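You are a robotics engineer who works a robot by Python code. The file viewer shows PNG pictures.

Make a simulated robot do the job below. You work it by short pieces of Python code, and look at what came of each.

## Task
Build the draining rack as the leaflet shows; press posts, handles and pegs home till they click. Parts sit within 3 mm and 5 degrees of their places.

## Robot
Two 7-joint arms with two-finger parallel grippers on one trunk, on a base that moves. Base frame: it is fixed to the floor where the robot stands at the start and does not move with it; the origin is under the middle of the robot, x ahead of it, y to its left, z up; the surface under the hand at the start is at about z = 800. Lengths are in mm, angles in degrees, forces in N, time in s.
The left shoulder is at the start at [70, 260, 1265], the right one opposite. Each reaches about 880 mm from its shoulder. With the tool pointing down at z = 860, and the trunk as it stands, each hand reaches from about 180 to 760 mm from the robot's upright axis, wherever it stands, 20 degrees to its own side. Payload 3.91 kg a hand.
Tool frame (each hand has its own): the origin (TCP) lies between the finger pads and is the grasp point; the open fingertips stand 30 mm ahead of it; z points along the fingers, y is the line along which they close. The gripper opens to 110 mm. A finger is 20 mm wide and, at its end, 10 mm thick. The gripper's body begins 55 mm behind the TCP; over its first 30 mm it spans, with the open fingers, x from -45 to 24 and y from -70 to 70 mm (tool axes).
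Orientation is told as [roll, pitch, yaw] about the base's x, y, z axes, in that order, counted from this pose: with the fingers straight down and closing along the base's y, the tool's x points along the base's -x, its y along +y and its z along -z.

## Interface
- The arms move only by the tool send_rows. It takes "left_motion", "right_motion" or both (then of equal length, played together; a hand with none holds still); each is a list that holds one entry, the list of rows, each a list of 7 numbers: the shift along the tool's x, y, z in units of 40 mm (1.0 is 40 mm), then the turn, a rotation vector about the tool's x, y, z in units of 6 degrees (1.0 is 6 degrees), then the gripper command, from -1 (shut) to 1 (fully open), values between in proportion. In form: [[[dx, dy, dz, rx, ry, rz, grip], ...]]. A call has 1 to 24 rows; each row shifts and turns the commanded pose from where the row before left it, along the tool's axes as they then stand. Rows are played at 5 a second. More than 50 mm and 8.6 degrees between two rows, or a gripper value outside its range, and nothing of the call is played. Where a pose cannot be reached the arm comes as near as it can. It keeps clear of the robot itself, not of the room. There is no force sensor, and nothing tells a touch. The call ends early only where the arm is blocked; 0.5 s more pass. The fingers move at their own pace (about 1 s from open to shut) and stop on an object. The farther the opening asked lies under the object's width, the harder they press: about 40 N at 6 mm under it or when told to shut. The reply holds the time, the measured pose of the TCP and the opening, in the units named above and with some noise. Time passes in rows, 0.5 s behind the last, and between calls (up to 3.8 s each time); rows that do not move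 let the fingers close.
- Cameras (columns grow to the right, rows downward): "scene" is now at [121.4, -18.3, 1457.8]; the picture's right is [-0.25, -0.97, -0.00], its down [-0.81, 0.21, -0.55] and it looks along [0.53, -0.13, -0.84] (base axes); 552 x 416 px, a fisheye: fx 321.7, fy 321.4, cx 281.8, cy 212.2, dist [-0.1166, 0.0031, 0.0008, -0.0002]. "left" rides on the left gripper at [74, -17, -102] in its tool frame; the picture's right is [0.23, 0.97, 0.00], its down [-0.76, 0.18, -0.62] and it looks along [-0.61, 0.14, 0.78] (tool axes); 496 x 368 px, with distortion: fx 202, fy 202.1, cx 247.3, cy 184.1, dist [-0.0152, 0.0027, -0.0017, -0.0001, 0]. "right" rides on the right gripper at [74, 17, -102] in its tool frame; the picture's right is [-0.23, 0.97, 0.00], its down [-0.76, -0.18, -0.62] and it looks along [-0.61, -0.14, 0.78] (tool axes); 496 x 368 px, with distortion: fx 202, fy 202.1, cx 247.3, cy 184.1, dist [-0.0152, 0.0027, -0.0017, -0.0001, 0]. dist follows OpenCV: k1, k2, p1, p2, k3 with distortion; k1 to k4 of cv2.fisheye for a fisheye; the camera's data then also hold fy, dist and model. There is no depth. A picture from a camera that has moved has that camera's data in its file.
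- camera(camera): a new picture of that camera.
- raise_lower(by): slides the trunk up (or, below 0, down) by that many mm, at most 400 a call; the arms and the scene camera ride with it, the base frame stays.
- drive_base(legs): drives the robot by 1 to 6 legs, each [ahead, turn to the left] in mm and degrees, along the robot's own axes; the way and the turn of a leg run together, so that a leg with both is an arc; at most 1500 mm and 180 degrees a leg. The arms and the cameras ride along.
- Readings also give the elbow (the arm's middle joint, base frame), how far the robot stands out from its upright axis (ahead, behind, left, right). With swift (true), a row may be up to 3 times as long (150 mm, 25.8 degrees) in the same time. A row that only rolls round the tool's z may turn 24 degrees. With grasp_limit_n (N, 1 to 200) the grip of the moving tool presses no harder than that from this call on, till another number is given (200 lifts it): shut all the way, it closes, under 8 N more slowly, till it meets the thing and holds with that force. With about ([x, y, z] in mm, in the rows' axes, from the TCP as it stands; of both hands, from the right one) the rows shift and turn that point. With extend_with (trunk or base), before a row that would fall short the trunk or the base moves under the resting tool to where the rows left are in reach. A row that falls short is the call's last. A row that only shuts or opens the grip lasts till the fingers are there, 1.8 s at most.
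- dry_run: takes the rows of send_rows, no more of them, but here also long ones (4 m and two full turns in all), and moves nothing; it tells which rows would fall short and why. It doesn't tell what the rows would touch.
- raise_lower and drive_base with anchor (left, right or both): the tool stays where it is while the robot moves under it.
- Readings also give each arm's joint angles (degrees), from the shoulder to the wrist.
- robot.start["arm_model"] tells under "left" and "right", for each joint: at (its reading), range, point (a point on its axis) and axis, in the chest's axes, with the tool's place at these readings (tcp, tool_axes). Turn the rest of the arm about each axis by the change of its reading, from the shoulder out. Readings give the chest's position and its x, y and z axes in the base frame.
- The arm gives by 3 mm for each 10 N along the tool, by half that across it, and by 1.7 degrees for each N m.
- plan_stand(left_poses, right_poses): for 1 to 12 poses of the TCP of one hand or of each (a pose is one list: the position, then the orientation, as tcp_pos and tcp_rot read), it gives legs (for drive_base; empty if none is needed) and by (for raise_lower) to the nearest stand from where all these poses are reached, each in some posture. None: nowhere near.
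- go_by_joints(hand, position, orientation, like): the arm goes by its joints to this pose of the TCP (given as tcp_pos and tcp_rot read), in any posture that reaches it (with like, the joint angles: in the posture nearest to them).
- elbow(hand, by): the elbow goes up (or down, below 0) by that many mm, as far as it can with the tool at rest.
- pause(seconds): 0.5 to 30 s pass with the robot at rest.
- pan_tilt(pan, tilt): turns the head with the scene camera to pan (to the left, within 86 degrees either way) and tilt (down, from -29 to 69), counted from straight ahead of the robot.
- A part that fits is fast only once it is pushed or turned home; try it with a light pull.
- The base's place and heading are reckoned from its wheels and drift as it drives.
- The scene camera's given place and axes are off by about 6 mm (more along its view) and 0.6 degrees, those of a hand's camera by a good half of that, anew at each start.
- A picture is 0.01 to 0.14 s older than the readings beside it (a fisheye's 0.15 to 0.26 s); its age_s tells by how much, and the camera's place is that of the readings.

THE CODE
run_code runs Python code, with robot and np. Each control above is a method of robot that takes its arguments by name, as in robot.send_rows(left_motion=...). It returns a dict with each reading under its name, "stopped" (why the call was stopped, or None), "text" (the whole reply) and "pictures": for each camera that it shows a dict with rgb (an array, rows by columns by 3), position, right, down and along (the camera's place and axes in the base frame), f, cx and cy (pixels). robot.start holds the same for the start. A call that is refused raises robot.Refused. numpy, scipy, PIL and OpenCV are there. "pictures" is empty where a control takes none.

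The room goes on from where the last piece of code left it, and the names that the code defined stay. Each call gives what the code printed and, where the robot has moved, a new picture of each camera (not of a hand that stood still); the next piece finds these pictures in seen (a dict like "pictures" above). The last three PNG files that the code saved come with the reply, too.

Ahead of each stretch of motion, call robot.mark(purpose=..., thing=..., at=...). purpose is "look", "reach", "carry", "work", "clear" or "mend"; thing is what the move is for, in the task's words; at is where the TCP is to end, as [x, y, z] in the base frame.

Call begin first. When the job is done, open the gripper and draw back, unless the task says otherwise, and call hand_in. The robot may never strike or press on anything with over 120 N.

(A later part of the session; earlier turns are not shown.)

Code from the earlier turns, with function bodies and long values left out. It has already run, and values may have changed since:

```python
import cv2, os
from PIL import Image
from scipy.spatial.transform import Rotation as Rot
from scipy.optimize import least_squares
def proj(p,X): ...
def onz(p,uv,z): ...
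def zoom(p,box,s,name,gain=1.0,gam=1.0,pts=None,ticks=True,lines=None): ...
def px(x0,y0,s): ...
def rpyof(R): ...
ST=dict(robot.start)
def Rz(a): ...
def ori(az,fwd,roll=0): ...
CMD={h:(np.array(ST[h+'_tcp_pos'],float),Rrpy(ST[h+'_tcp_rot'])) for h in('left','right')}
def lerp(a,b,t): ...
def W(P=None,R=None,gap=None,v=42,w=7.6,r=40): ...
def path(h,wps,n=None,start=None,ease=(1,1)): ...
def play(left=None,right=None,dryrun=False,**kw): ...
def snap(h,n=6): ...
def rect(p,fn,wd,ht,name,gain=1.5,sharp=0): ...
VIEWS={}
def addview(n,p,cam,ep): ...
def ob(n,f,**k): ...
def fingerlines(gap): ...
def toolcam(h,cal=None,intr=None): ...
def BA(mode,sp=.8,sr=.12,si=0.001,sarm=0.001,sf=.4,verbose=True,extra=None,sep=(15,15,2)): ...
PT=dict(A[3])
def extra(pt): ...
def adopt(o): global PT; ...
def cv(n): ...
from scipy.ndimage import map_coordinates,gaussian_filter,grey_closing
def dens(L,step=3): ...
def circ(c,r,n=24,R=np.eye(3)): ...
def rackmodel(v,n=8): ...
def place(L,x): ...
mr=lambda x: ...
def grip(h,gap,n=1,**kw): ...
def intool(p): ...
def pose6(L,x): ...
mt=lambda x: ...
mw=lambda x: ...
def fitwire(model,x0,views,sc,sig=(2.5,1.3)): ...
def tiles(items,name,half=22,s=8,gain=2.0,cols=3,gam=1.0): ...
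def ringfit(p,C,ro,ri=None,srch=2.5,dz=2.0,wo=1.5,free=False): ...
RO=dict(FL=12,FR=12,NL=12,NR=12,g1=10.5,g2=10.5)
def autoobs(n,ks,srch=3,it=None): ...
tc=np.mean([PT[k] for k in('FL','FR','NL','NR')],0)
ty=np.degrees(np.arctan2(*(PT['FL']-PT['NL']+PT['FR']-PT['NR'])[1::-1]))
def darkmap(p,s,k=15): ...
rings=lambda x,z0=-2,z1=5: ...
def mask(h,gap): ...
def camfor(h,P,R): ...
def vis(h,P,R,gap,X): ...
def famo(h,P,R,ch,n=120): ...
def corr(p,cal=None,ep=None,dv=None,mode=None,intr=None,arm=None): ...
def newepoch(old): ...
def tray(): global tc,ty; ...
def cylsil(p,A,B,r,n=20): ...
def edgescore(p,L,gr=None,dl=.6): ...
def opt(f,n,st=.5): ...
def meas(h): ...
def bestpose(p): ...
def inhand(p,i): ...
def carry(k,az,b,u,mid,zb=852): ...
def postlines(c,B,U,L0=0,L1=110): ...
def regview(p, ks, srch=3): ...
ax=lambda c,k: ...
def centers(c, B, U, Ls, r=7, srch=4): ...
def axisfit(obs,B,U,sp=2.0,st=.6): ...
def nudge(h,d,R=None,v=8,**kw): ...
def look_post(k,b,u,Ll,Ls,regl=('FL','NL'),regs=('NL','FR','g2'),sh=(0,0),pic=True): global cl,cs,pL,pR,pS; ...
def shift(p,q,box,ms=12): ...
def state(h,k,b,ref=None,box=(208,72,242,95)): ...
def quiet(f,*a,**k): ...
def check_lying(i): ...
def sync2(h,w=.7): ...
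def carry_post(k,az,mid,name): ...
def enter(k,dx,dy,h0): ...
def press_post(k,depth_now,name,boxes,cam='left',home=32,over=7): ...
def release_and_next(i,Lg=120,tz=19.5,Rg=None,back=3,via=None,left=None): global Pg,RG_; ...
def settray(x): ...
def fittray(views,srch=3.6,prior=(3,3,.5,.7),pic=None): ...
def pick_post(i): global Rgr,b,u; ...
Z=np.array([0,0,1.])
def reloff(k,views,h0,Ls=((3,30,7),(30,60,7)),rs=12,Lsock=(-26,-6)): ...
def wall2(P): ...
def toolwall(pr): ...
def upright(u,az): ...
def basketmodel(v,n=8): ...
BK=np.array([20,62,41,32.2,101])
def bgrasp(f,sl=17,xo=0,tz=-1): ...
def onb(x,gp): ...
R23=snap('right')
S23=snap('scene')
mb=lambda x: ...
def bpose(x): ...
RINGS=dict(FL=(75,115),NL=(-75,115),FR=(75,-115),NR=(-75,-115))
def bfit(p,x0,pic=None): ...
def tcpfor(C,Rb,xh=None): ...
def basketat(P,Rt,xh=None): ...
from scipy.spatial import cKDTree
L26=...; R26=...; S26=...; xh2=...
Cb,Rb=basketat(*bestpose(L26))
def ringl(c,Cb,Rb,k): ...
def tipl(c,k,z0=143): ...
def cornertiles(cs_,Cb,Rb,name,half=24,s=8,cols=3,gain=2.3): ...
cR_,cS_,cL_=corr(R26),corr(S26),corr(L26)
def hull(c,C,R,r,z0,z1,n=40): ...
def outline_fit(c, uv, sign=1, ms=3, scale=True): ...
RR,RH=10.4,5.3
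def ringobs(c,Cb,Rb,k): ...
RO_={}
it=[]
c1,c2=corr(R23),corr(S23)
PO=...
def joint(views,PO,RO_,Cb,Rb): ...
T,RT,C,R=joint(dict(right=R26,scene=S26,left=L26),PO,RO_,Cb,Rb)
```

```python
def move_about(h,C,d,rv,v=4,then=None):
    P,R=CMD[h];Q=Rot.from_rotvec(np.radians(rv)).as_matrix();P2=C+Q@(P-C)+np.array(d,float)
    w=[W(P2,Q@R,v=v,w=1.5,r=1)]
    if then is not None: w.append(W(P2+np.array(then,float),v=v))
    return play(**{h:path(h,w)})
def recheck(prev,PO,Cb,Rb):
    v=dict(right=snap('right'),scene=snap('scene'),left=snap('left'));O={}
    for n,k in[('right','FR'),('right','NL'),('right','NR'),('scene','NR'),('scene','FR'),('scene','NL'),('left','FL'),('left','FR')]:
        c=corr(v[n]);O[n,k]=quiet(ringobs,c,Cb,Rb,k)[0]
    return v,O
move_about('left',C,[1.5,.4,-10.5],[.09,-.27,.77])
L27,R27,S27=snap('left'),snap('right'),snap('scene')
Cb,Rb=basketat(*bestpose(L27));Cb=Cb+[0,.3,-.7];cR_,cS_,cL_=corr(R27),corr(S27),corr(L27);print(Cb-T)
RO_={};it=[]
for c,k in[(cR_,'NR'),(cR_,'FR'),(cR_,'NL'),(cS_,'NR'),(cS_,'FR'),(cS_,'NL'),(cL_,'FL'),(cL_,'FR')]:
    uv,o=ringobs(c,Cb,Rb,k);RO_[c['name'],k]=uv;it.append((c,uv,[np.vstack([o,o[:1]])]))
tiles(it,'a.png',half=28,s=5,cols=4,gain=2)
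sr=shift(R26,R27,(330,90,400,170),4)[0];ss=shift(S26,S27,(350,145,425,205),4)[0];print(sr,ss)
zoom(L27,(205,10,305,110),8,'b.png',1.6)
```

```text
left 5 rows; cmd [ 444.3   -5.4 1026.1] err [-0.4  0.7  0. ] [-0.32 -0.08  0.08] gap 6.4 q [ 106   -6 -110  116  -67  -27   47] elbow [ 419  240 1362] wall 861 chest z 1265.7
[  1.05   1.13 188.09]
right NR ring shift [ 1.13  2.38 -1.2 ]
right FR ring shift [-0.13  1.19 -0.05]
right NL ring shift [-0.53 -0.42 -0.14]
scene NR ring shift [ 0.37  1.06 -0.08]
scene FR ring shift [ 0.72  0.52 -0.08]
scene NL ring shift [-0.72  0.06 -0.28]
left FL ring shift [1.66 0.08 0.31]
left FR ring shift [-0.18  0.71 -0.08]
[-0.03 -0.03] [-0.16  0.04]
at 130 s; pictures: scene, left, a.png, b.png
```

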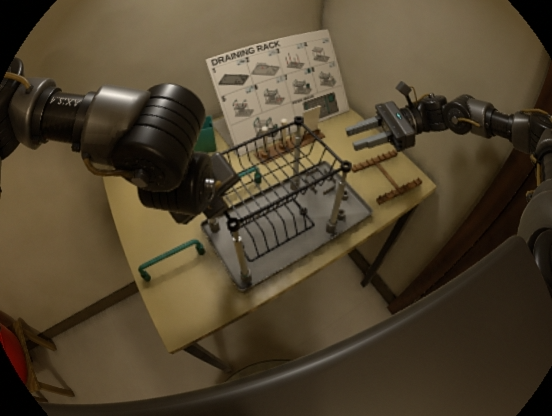

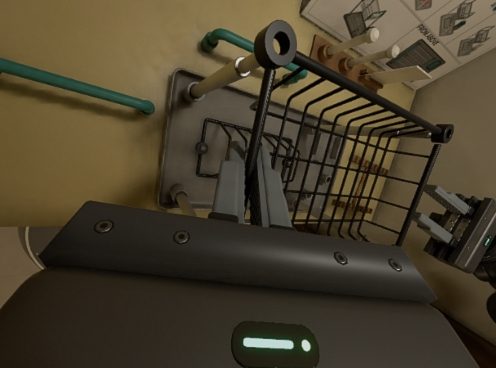

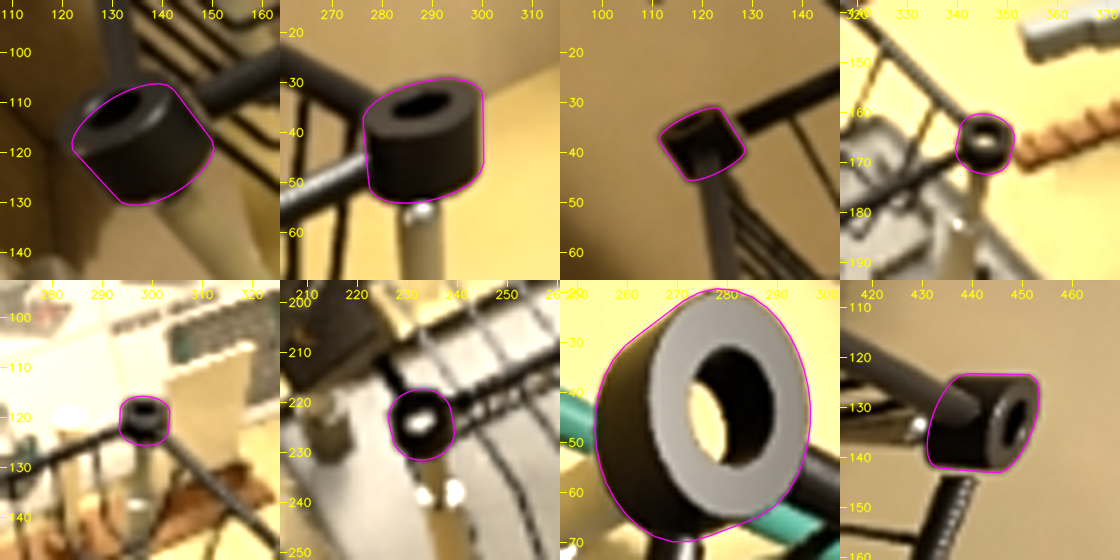

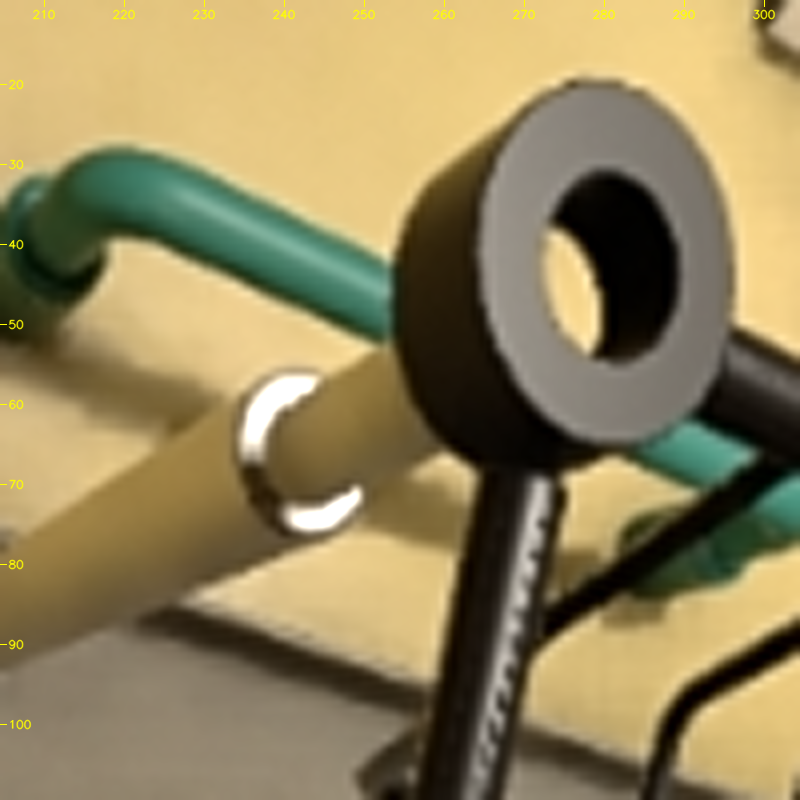

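```python
PO2={'right':{k:np.array(v)+sr for k,v in PO['right'].items()},'scene':{k:np.array(v)+ss for k,v in PO['scene'].items()},'left':{('FL',143):(242.5,66),('FR',178):(430,133.8)}}
RO_['right','NR']=RO_['right','NR']-[1.3,1.2]
T,RT,C,R=joint(dict(right=R27,scene=S27,left=L27),PO2,RO_,Cb,Rb);print(C-T,np.degrees(Rot.from_matrix(RT@R.T).as_rotvec()))
```

```text
cost 38.7 tray [ 0.26 -0.47 -0.58  0.34] basket [ 0.35 -0.49 -0.93  0.05  0.05 -0.27]
FL ring - tip [0.7 0.6 9. ]
NL ring - tip [0.8 0.1 8.3]
FR ring - tip [1.5 0.7 9.9]
NR ring - tip [1.6 0.2 9.2]
[  1.15   0.43 187.08] [ 0.18  0.29 -0.19]
at 130 s; pictures: none, as the robot has not moved
```

```python
move_about('left',C,[-1.0,-.35,-1.5],[.1,.15,-.15],v=3.5,then=[0,0,-14])
L28,R28,S28=snap('left'),snap('right'),snap('scene')
xh3=bfit(L28,xh2);print(xh3-xh2)
zoom(R28,(80,0,340,190),4.3,'a.png',1.9)
zoom(L28,(205,0,480,170),4,'b.png',1.8)
```

```text
left 7 rows; cmd [ 443.6   -5.7 1010.8] err [-1.4  0.5 -0.6] [ 0.05 -0.18  0.14] gap 6.4 q [ 105   -7 -111  114  -67  -28   47] elbow [ 419  237 1350] wall 859 chest z 1265.7
basket in hand [ 2.59 -1.92 -4.17  2.65  0.43 -0.23] -89.14037
[-0.22  0.01 -0.41 -0.1  -0.11  0.06]
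at 132 s; pictures: scene, left, a.png, b.png
```

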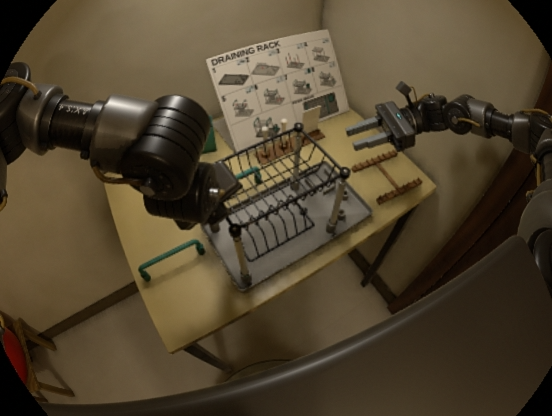

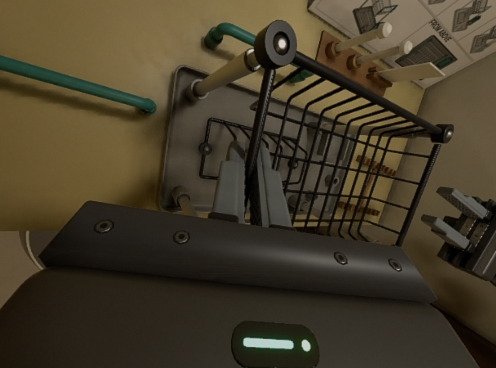

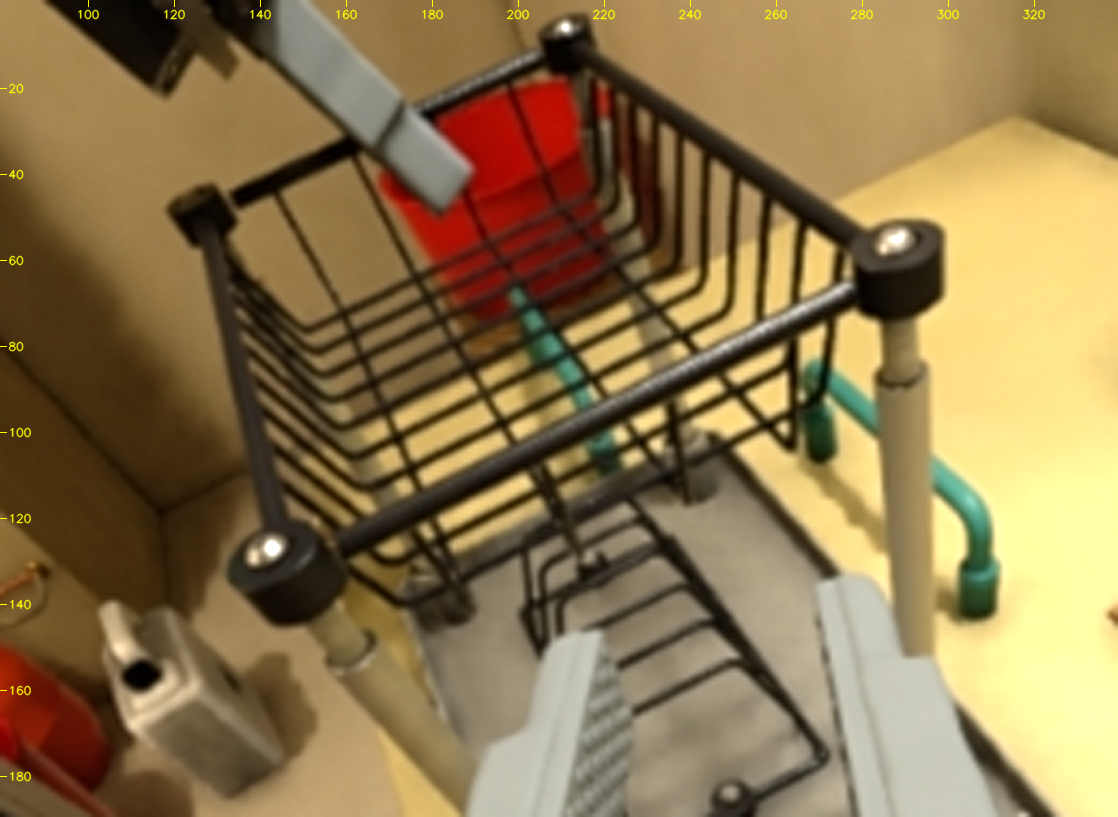

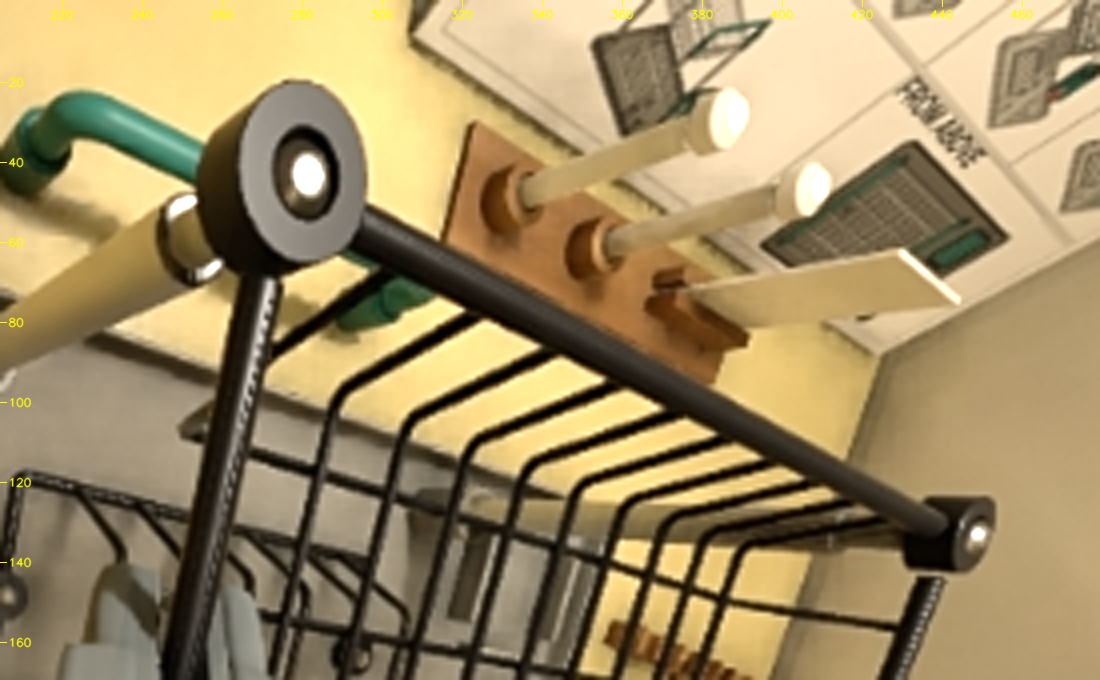

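```python
nudge('left',[0,0,-23.5],v=7)
R29=snap('right');zoom(R29,(80,0,340,190),4.3,'a.png',1.9)
def handlemodel(v,n=10):
    H,rb,hc=v;t=np.linspace(0,np.pi/2,6)
    L=[np.linspace([0,-75+rb,H],[0,75-rb,H],3*n)]
    for s in(1,-1):
        L+=[np.c_[0*t,s*(75-rb+rb*np.sin(t)),H-rb+rb*np.cos(t)],np.linspace([0,75*s,H-rb],[0,75*s,hc],4),np.linspace([0,75*s,hc],[0,75*s,0],4)]
    return L
def green(p,s):
    a=p['rgbf'];gm=np.clip((np.log(a[...,1]+6)-np.log(a[...,0]+6)+.05)/.4,0,1);return gaussian_filter(gm,s)
def hsil(c,C,R,v):
    H,rb,hc,r1,r2=v;m=np.zeros((c['rgb'].shape[0]*3,c['rgb'].shape[1]*3),np.uint8)
    def cyl(A,B,r):
        a=(B-A)/np.linalg.norm(B-A);e1=np.cross(a,R[:,0]);e2=np.cross(a,e1);t=np.linspace(0,2*np.pi,16,endpoint=False);ci=r*(np.outer(np.cos(t),e1)+np.outer(np.sin(t),e2))
        uv=(proj(c,np.vstack([A+ci,B+ci]))*3+1)*16;cv2.fillConvexPoly(m,cv2.convexHull(uv.round().astype(np.int32)),255,cv2.LINE_AA,4)
    L=[C+l@R.T for l in handlemodel(v[:3])];cyl(L[0][0],L[0][-1],r1)
    for j in(1,4):
        for a,b_ in zip(L[j][:-1],L[j][1:]): cyl(a,b_,r1)
        cyl(L[j+1][0],L[j+1][-1],r1);cyl(L[j+2][0],L[j+2][-1],r2)
    return cv2.resize(m,None,fx=1/3,fy=1/3,interpolation=cv2.INTER_AREA)/255.
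def hfit(views,x0,v0,free=False,dof=4,pic=None):
    G=[green(c,.5) for c in views]
    def un(u):
        x=np.array(x0,float);x[[0,1,2,5,3,4][:dof]]+=u[:dof];return x[:3],Rot.from_euler('xyz',x[3:],degrees=True).as_matrix(),np.array(v0)+(u[dof:] if free else 0),x
    M=[cv2.dilate((hsil(c,*un(np.zeros(dof+5*free))[:3])>.1).astype(np.uint8),np.ones((11,11),np.uint8))>0 for c in views]
    M=[m&(cv2.dilate(mask(c['name'],c.get('gap',110)),np.ones((5,5),np.uint8))==0) if c['name']!='scene' else m for m,c in zip(M,views)]
    def f(u): return np.concatenate([(gaussian_filter(hsil(c,*un(u)[:3]),.9)-g_)[m]/np.sqrt(m.sum()) for c,g_,m in zip(views,G,M)])
    u=np.zeros(dof+5*free)
    for it_ in range(6):
        r=f(u);J=np.stack([(f(u+e*.4)-f(u-e*.4))/.8 for e in np.eye(len(u))],1);u=u-np.linalg.solve(J.T@J+1e-5*np.eye(len(u)),J.T@r)
    C,R,v,x=un(u);print('handle',x,v,'rms %.3f'%np.sqrt((f(u)**2).sum()/len(views)))
    if pic:
        ims=[]
        for c in views:
            s=hsil(c,C,R,v);cn=cv2.findContours(cv2.resize((s*255).astype(np.uint8),None,fx=4,fy=4,interpolation=cv2.INTER_LINEAR)//128,cv2.RETR_LIST,cv2.CHAIN_APPROX_NONE)[0];ls=[(q[:,0]+.5)/4-.5 for q in cn];a=np.vstack(ls);cx,cy=(a.min(0)+a.max(0))/2;hf=int(max(np.ptp(a,axis=0))/2+8)
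            ims.append(cv2.resize(zoom(c,(cx-hf,cy-hf,cx+hf,cy+hf),max(2,400/(2*hf)),None,1.8,lines=ls,ticks=False),(400,400)))
        while len(ims)%3: ims.append(ims[0]*0)
        Image.fromarray(np.vstack([np.hstack(ims[i:i+3]) for i in range(0,len(ims),3)])).save(pic)
    return x,v
fa=px(180,160,6);cS=cv('S6');fb=px(85,115,6)
a,b_=onz(cS,[fa(72,330),fa(374,167)],802);print(a,b_);d=a-b_;H1=[*((a+b_)/2)[:2],802,0,0,np.degrees(np.arctan2(-d[0],d[1]))]
a,b_=onz(cv('S4'),[fb(298,1035),fb(612,872)],802);print(a,b_);d=a-b_;H2=[*((a+b_)/2)[:2],802,0,0,np.degrees(np.arctan2(-d[0],d[1]))]
for n in('L0','L4','R0','R4'): VIEWS[n]['p']['gap']=110
H1,HV=hfit([cv('L0'),cv('L4'),cv('L7'),cv('R4'),cv('S4'),cv('L15')],H1,[56,16,24,5.5,8.5],free=True,pic='b.png')
H2,_=hfit([cv('L15'),cv('S4'),cv('R4'),cv('L16'),cv('S15')],H2,HV,pic='c.png')
```

```text
left 5 rows; cmd [443.6  -5.7 987.3] err [-0.7  0.3  1.7] [-0.28 -0.08  0.11] gap 6.4 q [ 102   -7 -113  113  -66  -31   45] elbow [ 427  236 1329] wall 857 chest z 1265.7
[591.12   6.94 802.  ] [ 615.33 -142.57  802.  ]
[454.77 206.62 802.  ] [472.31  57.33 802.  ]
handle [603.08 -68.31 802.77   0.     0.     9.32] [53.65 13.95 24.75  5.07  6.71] rms 0.105
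handle [465.44 130.53 801.59   0.     0.     6.75] [53.65 13.95 24.75  5.07  6.71] rms 0.154
at 134 s; pictures: scene, left, a.png, b.png, c.png
```

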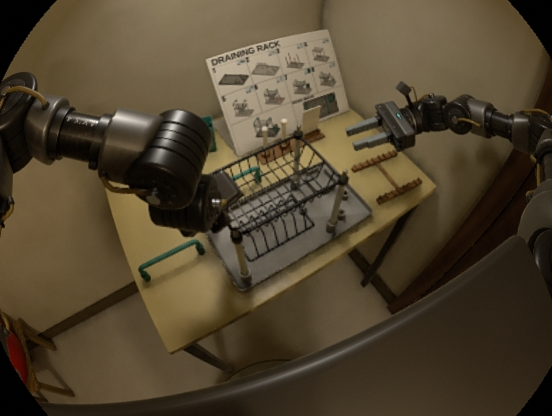

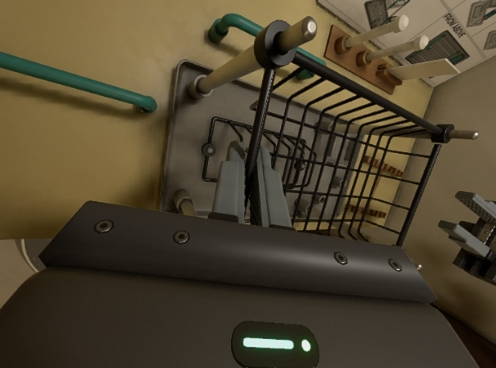

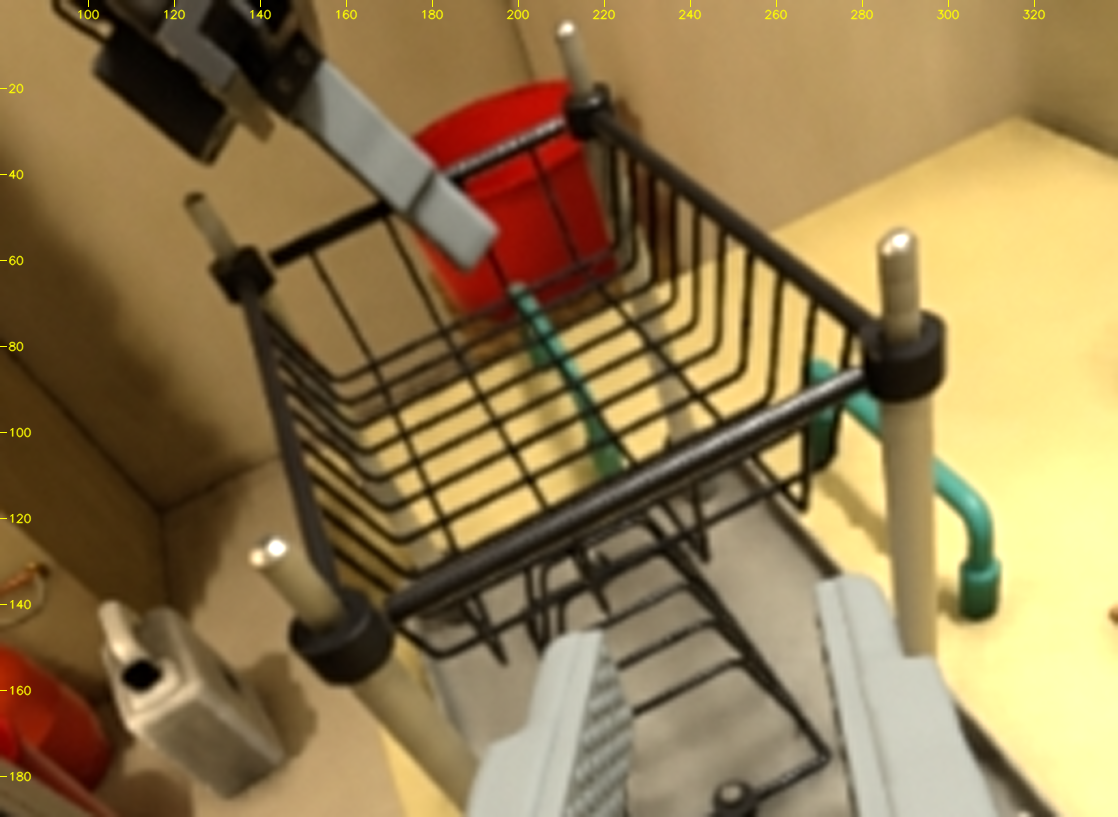

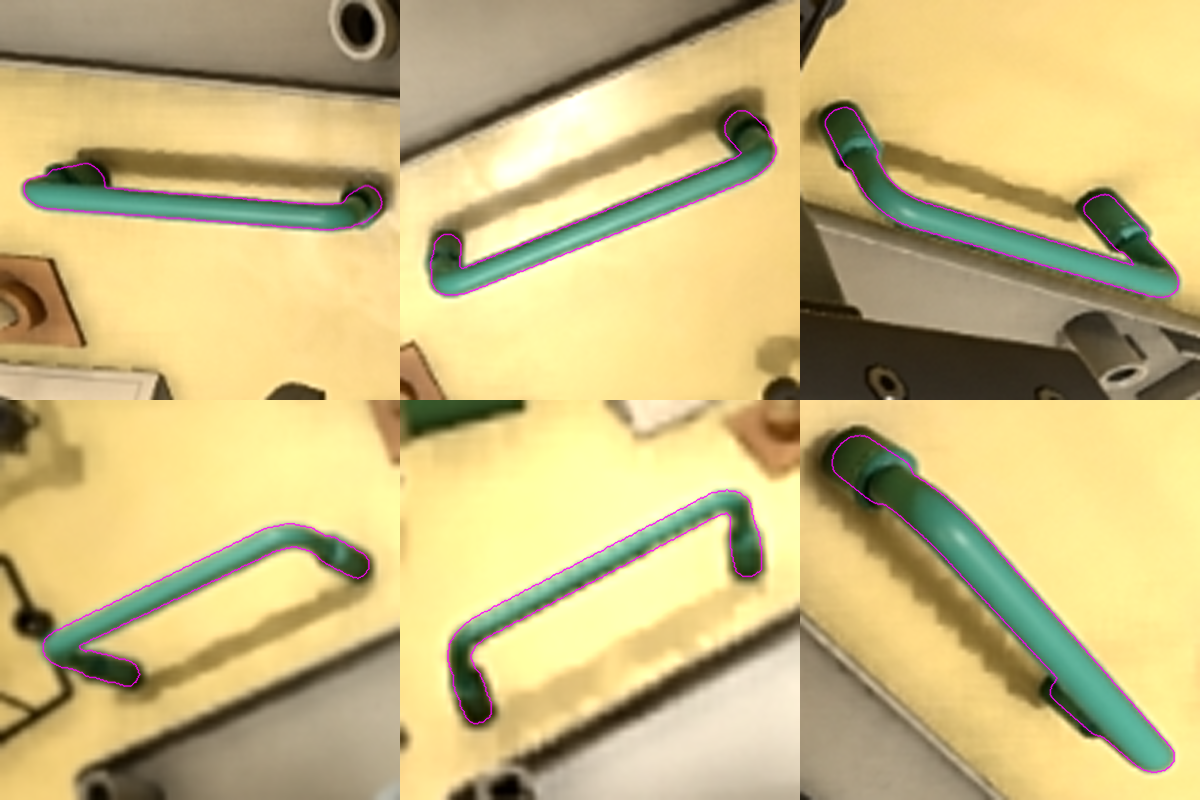

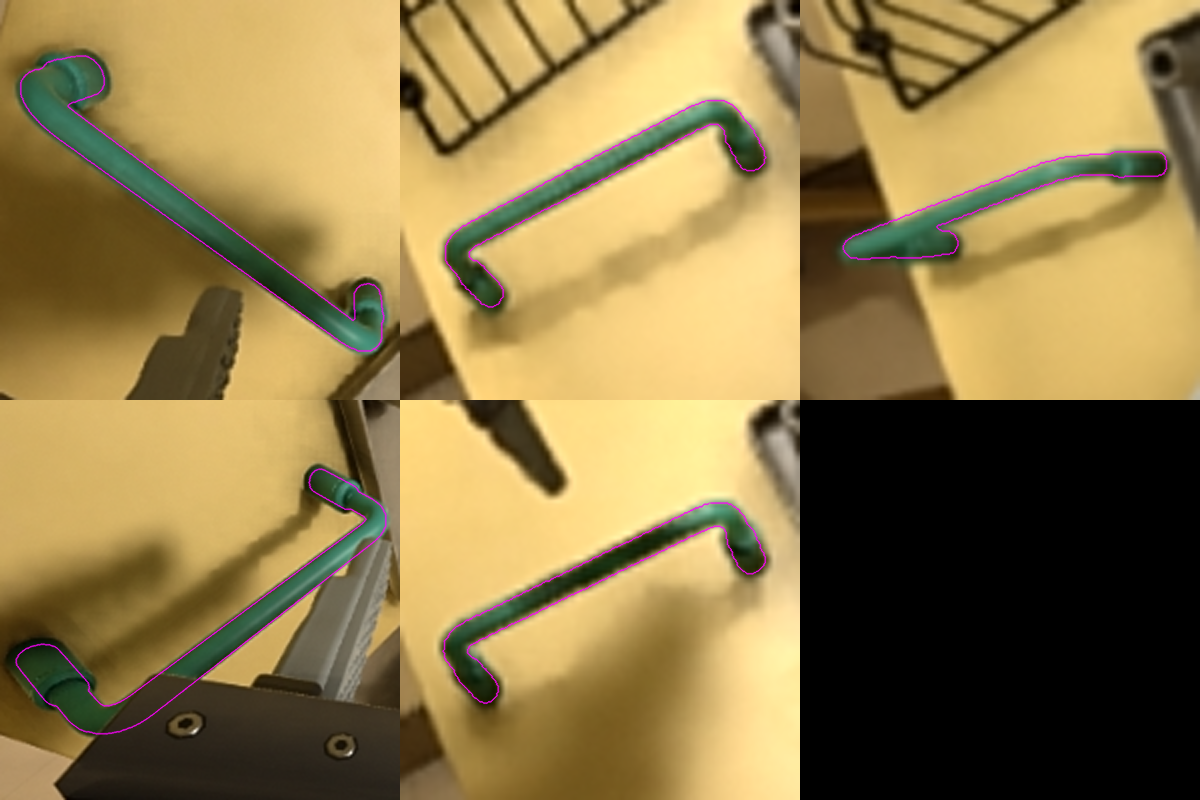

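```python
robot.mark(purpose='clear',thing='basket',at=[420,10,1040])
grip('left',30);sync2('left',.6);P,R=CMD['left']
Rh=ori(H2[5],0,270);Ph=np.array([H2[0],H2[1],856+9])
pl=path('left',[W(P-R[:,2]*58,v=18,r=20),W([440,95,1030],lerp((0,R,0),(0,Rh,0),.45)[1],r=60,v=30,w=8),W(Ph+[0,0,90],Rh,gap=34,v=30,w=8,r=20),W(Ph+[0,0,50],v=20)])
def rackpts(handles=()):
    X=[np.linspace(PT[k],PT[k]+Z*178,40) for k in RINGS]+[np.vstack(basketmodel(BK,10))@Rz(ty).T+tc+Z*148.3]
    for s in handles: X.append(np.vstack(handlemodel([55,14,25]))@Rz(ty+90).T+tc+Rz(ty)@[0,115*s,153.6])
    return np.vstack(X)
def toolpts(h,gap):
    def box(x0,x1,y0,y1,z0,z1,st=8):
        G=np.stack(np.meshgrid(*[np.linspace(a,b_,max(2,int(abs(b_-a)/st)+1)) for a,b_ in((x0,x1),(y0,y1),(z0,z1))]),-1).reshape(-1,3);return G
    s=1 if h=='right' else -1;w=max(59,gap/2+18)
    F=[box(-10,10,q*gap/2,q*(gap/2+10.5),8,30,5) for q in(1,-1)]+[box(-10,10,q*gap/2,q*(gap/2+16),-55,8,6) for q in(1,-1)]
    Bd=[box(-45,24,-w,w,-85,-55),box(-58,30,-59,59,-125,-85),box(57,92,s*17-17,s*17+17,-125,-95)]+[circ([0,0,z],50) for z in range(-280,-120,15)]
    return np.vstack(F),np.vstack(Bd)
def clearance(h,pl,X):
    t=cKDTree(X);o=[]
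    for p,r,gr in pl:
        F,Bd=toolpts(h,(gr+1)*55);o.append((int(t.query(p+F@r.T)[0].min()),int(t.query(p+Bd@r.T)[0].min())))
    return o
print(clearance('left',pl,rackpts()))
assert play(left=pl,dryrun=True)
robot.mark(purpose='reach',thing='near handle',at=Ph.round().tolist())
play(left=pl);L30=snap('left');R30=snap('right');S30=snap('scene')
HV=np.array([54,14,24.7,5.3,7.2]);x,_=hfit([corr(L30)],H2,HV,pic='a.png',dof=4)
zoom(R30,(80,0,340,190),4.3,'b.png',1.9)
```

```text
left gap 30.2 tcp [442.2, -5.1, 987.0] [22.8, 24.1, -161.1] err [-1.4  0.6 -0.3] None
[(14, 9), (14, 20), (15, 37), (21, 55), (27, 61), (35, 68), (48, 76), (59, 84), (70, 91), (81, 82), (88, 71), (97, 64), (105, 67), (114, 70), (119, 72), (120, 71), (120, 71)]
17 rows: every row is in reach
left 17 rows; cmd [465.4 130.5 915. ] err [0.3 0.3 1.6] [ 0.09  0.11 -0.05] gap 34.3 q [  94    9 -115  100  -65    0   99] elbow [ 439  342 1278] wall 959 chest z 1264.4
handle [464.54 130.92 803.86   0.     0.     6.87] [54.  14.  24.7  5.3  7.2] rms 0.157
at 138 s; pictures: scene, left, a.png, b.png
```

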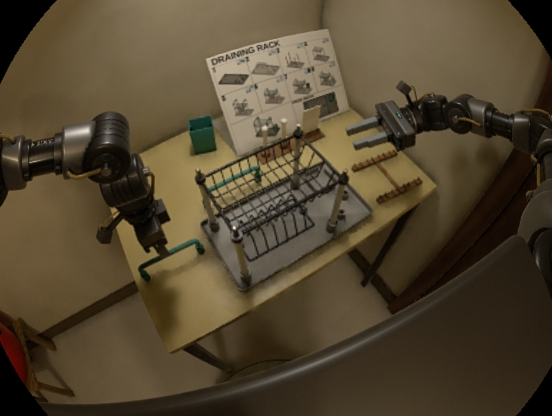

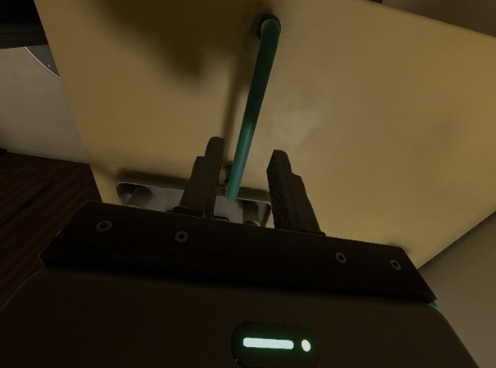

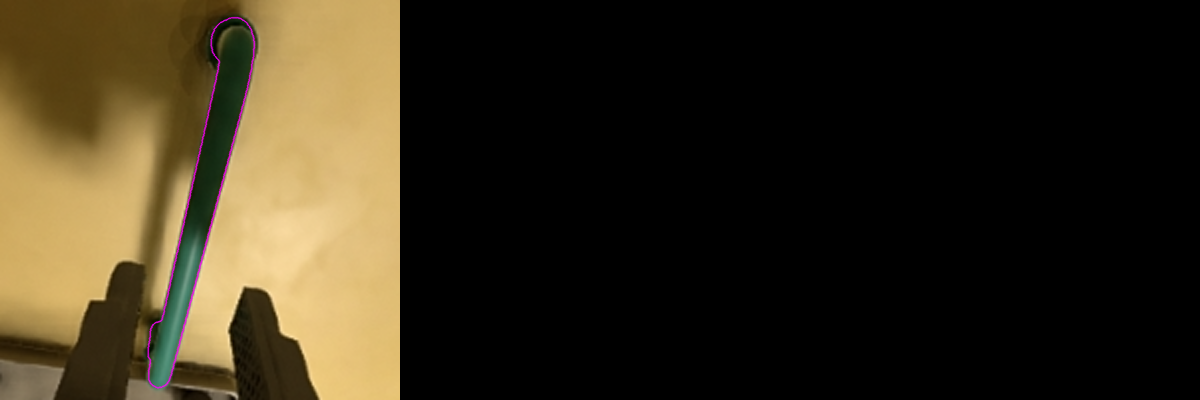

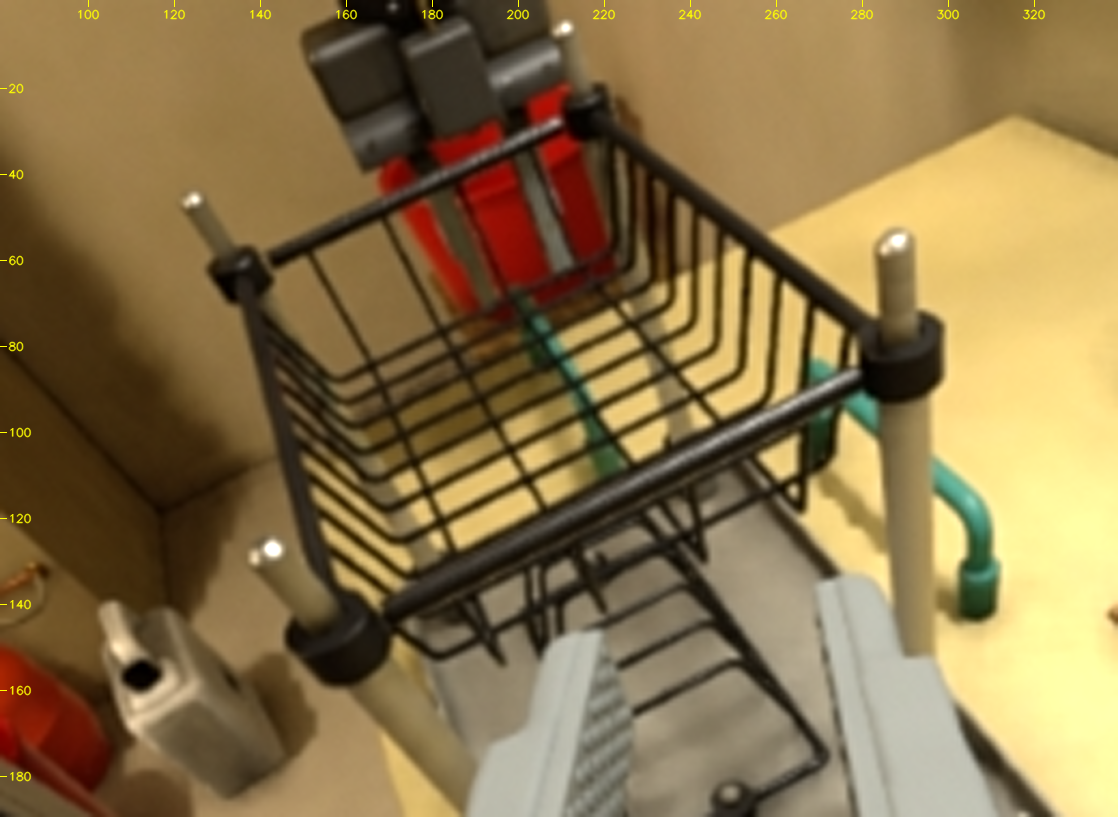

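```python
sync2('left',.6);H2=(np.array(H2)+x)/2;H2[2]=801.5;Rh=ori(H2[5],0,270);Ph=np.array([H2[0],H2[1],858.5])
play(left=path('left',[W(Ph,Rh,v=16)]));grip('left',0);L31=snap('left')
Pb,Rb_=bestpose(L31);hC=Rb_.T@(H2[:3]-Pb);hR=Rb_.T@Rz(H2[5]);hC[1]=0;print('in hand',hC,Rot.from_matrix(hR).as_rotvec())
hR=Rh.T@Rz(H2[5])
settray(np.r_[T,np.degrees(np.arctan2(RT[1,0],RT[0,0]))]+[0,0,.3,0])
def htarget(side,z):   # handle's foot centre and axes on the posts
    return np.r_[(tc+Rz(ty)@[0,115*side,0])[:2],z],Rz(ty-90)
def htcp(C,Rw): R=Rw@hR.T;return C-R@hC,R
Pt,Rt=htcp(*htarget(1,1017.5+11));print(Pt,rpyof(Rt));sync2('left',.5);P,R=CMD['left']
pl=path('left',[W(P+[0,3,110],v=32,r=40),W([458,105,Pt[2]+22],lerp((0,R,0),(0,Rt,0),.6)[1],r=40,v=30,w=8),W(Pt+[0,0,22],Rt,r=12,v=26,w=8),W(Pt,v=10)])
XHn=np.vstack(handlemodel([55,14,25]))@hR.T+hC;t=cKDTree(rackpts());print([int(t.query(p+XHn@r.T)[0].min()) for p,r,_ in pl],clearance('left',pl,rackpts()))
assert play(left=pl,dryrun=True) and 9<ST['left_finger_gap']<14
robot.mark(purpose='carry',thing='near handle onto the left posts',at=Pt.round().tolist())
play(left=pl);L32=snap('left');R32=snap('right');S32=snap('scene')
zoom(L32,(200,0,340,110),7,'a.png',2.4);zoom(R32,(90,0,260,90),6.5,'b.png',1.9);zoom(S32,(170,130,280,260),7,'c.png',1.9)
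```

```text
left 6 rows; cmd [465.  130.7 858.5] err [-0.5  2.7 -0.7] [ 0.1   0.01 -0.11] gap 34.3 q [  89    8 -119   94  -61   -4   95] elbow [ 441  334 1241] wall 951 chest z 1265.5
left gap 10.9 tcp [464.8, 133.3, 857.8] [0.0, 0.1, -83.3] err [-0.2  2.6 -0.7] None
in hand [-0.53  0.   56.77] [-2.22 -2.22 -0.  ]
tray [ 462.52 -119.31  839.58] 8.944424275877573
[ 445.16   -5.63 1085.27] [   0.      0.   -171.06]
[67, 68, 68, 70, 58, 54, 54, 55, 63, 72, 71, 62, 49, 38, 33, 22, 14, 10] [(122, 72), (123, 73), (123, 74), (122, 76), (117, 80), (113, 80), (109, 88), (109, 101), (110, 118), (110, 135), (109, 145), (101, 148), (89, 145), (83, 148), (85, 148), (78, 137), (71, 130), (67, 126)]
18 rows: every row is in reach
left 18 rows; cmd [ 445.2   -5.6 1085.3] err [-0.6  0.6 -0.7] [ 0.23 -0.17  0.16] gap 10.9 q [ 118   -9 -111   92  -63   27   23] elbow [ 389  220 1426] wall 847 chest z 1262.7
at 145 s; pictures: scene, left, a.png, b.png, c.png
```

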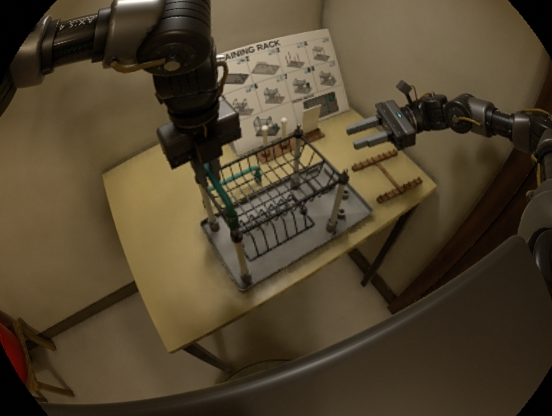

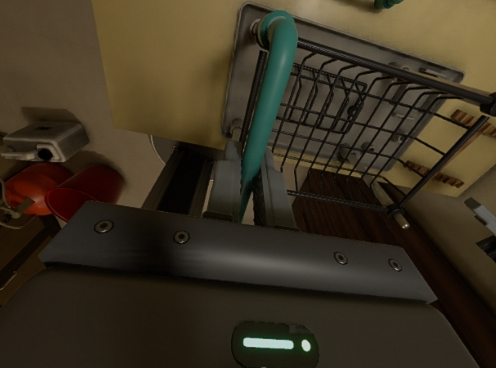

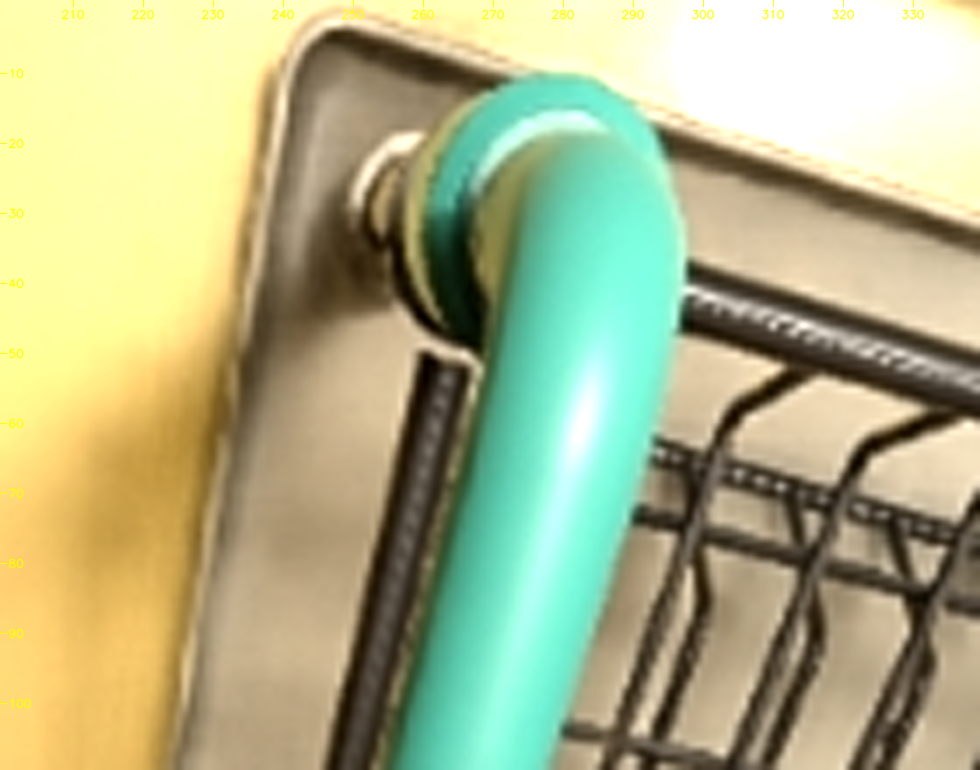

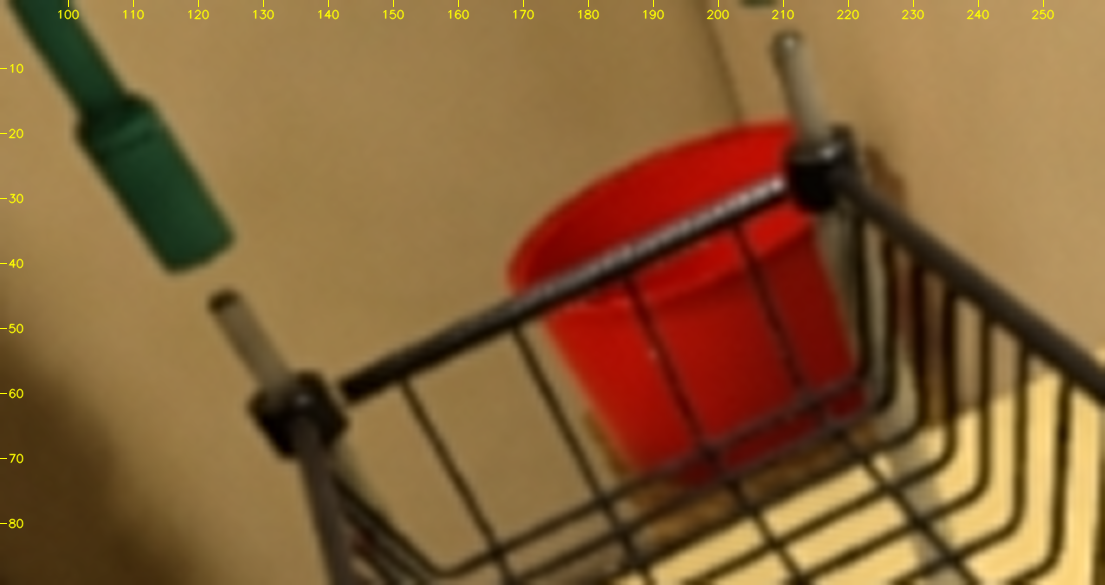

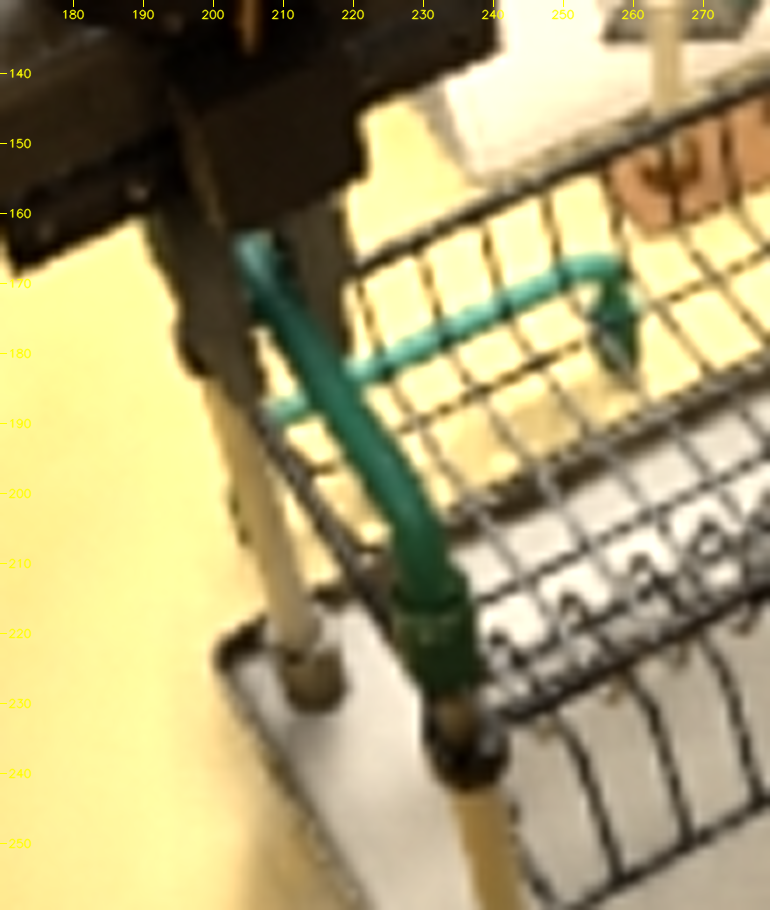

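```python
def handleat(p): P,R=bestpose(p);return P+R@hC,R@hR
def cups(C,Rw): return {'far':C+Rw@[0,75,0],'near':C+Rw@[0,-75,0]}
Ch,Rw=handleat(L32);cu=cups(Ch,Rw);print({k:(v-PT[q]-Z*178).round(1) for (k,v),q in zip(cu.items(),('FL','NL'))})
cR_,cS_,cL_=corr(R32),corr(S32),corr(L32)
def cupl(c,B,Rw,r=8.8,h=25): o=hull(c,B,Rw,r,0,h);return [np.vstack([o,o[:1]]),proj(c,B+circ([0,0,h],r)@Rw.T)]
def postl(c,k): return [proj(c,l) for l in cylsil(c,PT[k]+Z*154,PT[k]+Z*177,4.5)+cylsil(c,PT[k],PT[k]+Z*143,7)]+[proj(c,circ(PT[k]+Z*z,r)) for z,r in((178,3),(153.6,10.4),(0,12))]
tiles([(cR_,proj(cR_,PT['NL']+Z*185)[0],cupl(cR_,cu['near'],Rw)+postl(cR_,'NL')),(cS_,proj(cS_,PT['NL']+Z*175)[0],cupl(cS_,cu['near'],Rw)+postl(cS_,'NL')),(cL_,proj(cL_,PT['FL']+Z*160)[0],cupl(cL_,cu['far'],Rw)+postl(cL_,'FL')),(cL_,proj(cL_,PT['NR']+Z*160)[0],postl(cL_,'NR'))],'a.png',half=30,s=9,cols=2,gain=2)
zoom(L32,(200,0,496,240),3.8,'b.png',2.2,lines=[proj(cL_,l@Rz(ty).T+tc+Z*148.3) for l in basketmodel(BK)]+[proj(cL_,circ(PT[k],RO[k])) for k in RO])
```

```text
{'far': array([-0. ,  0.4, 10.6]), 'near': array([ 0.1,  0.1, 10.3])}
at 145 s; pictures: a.png, b.png
```

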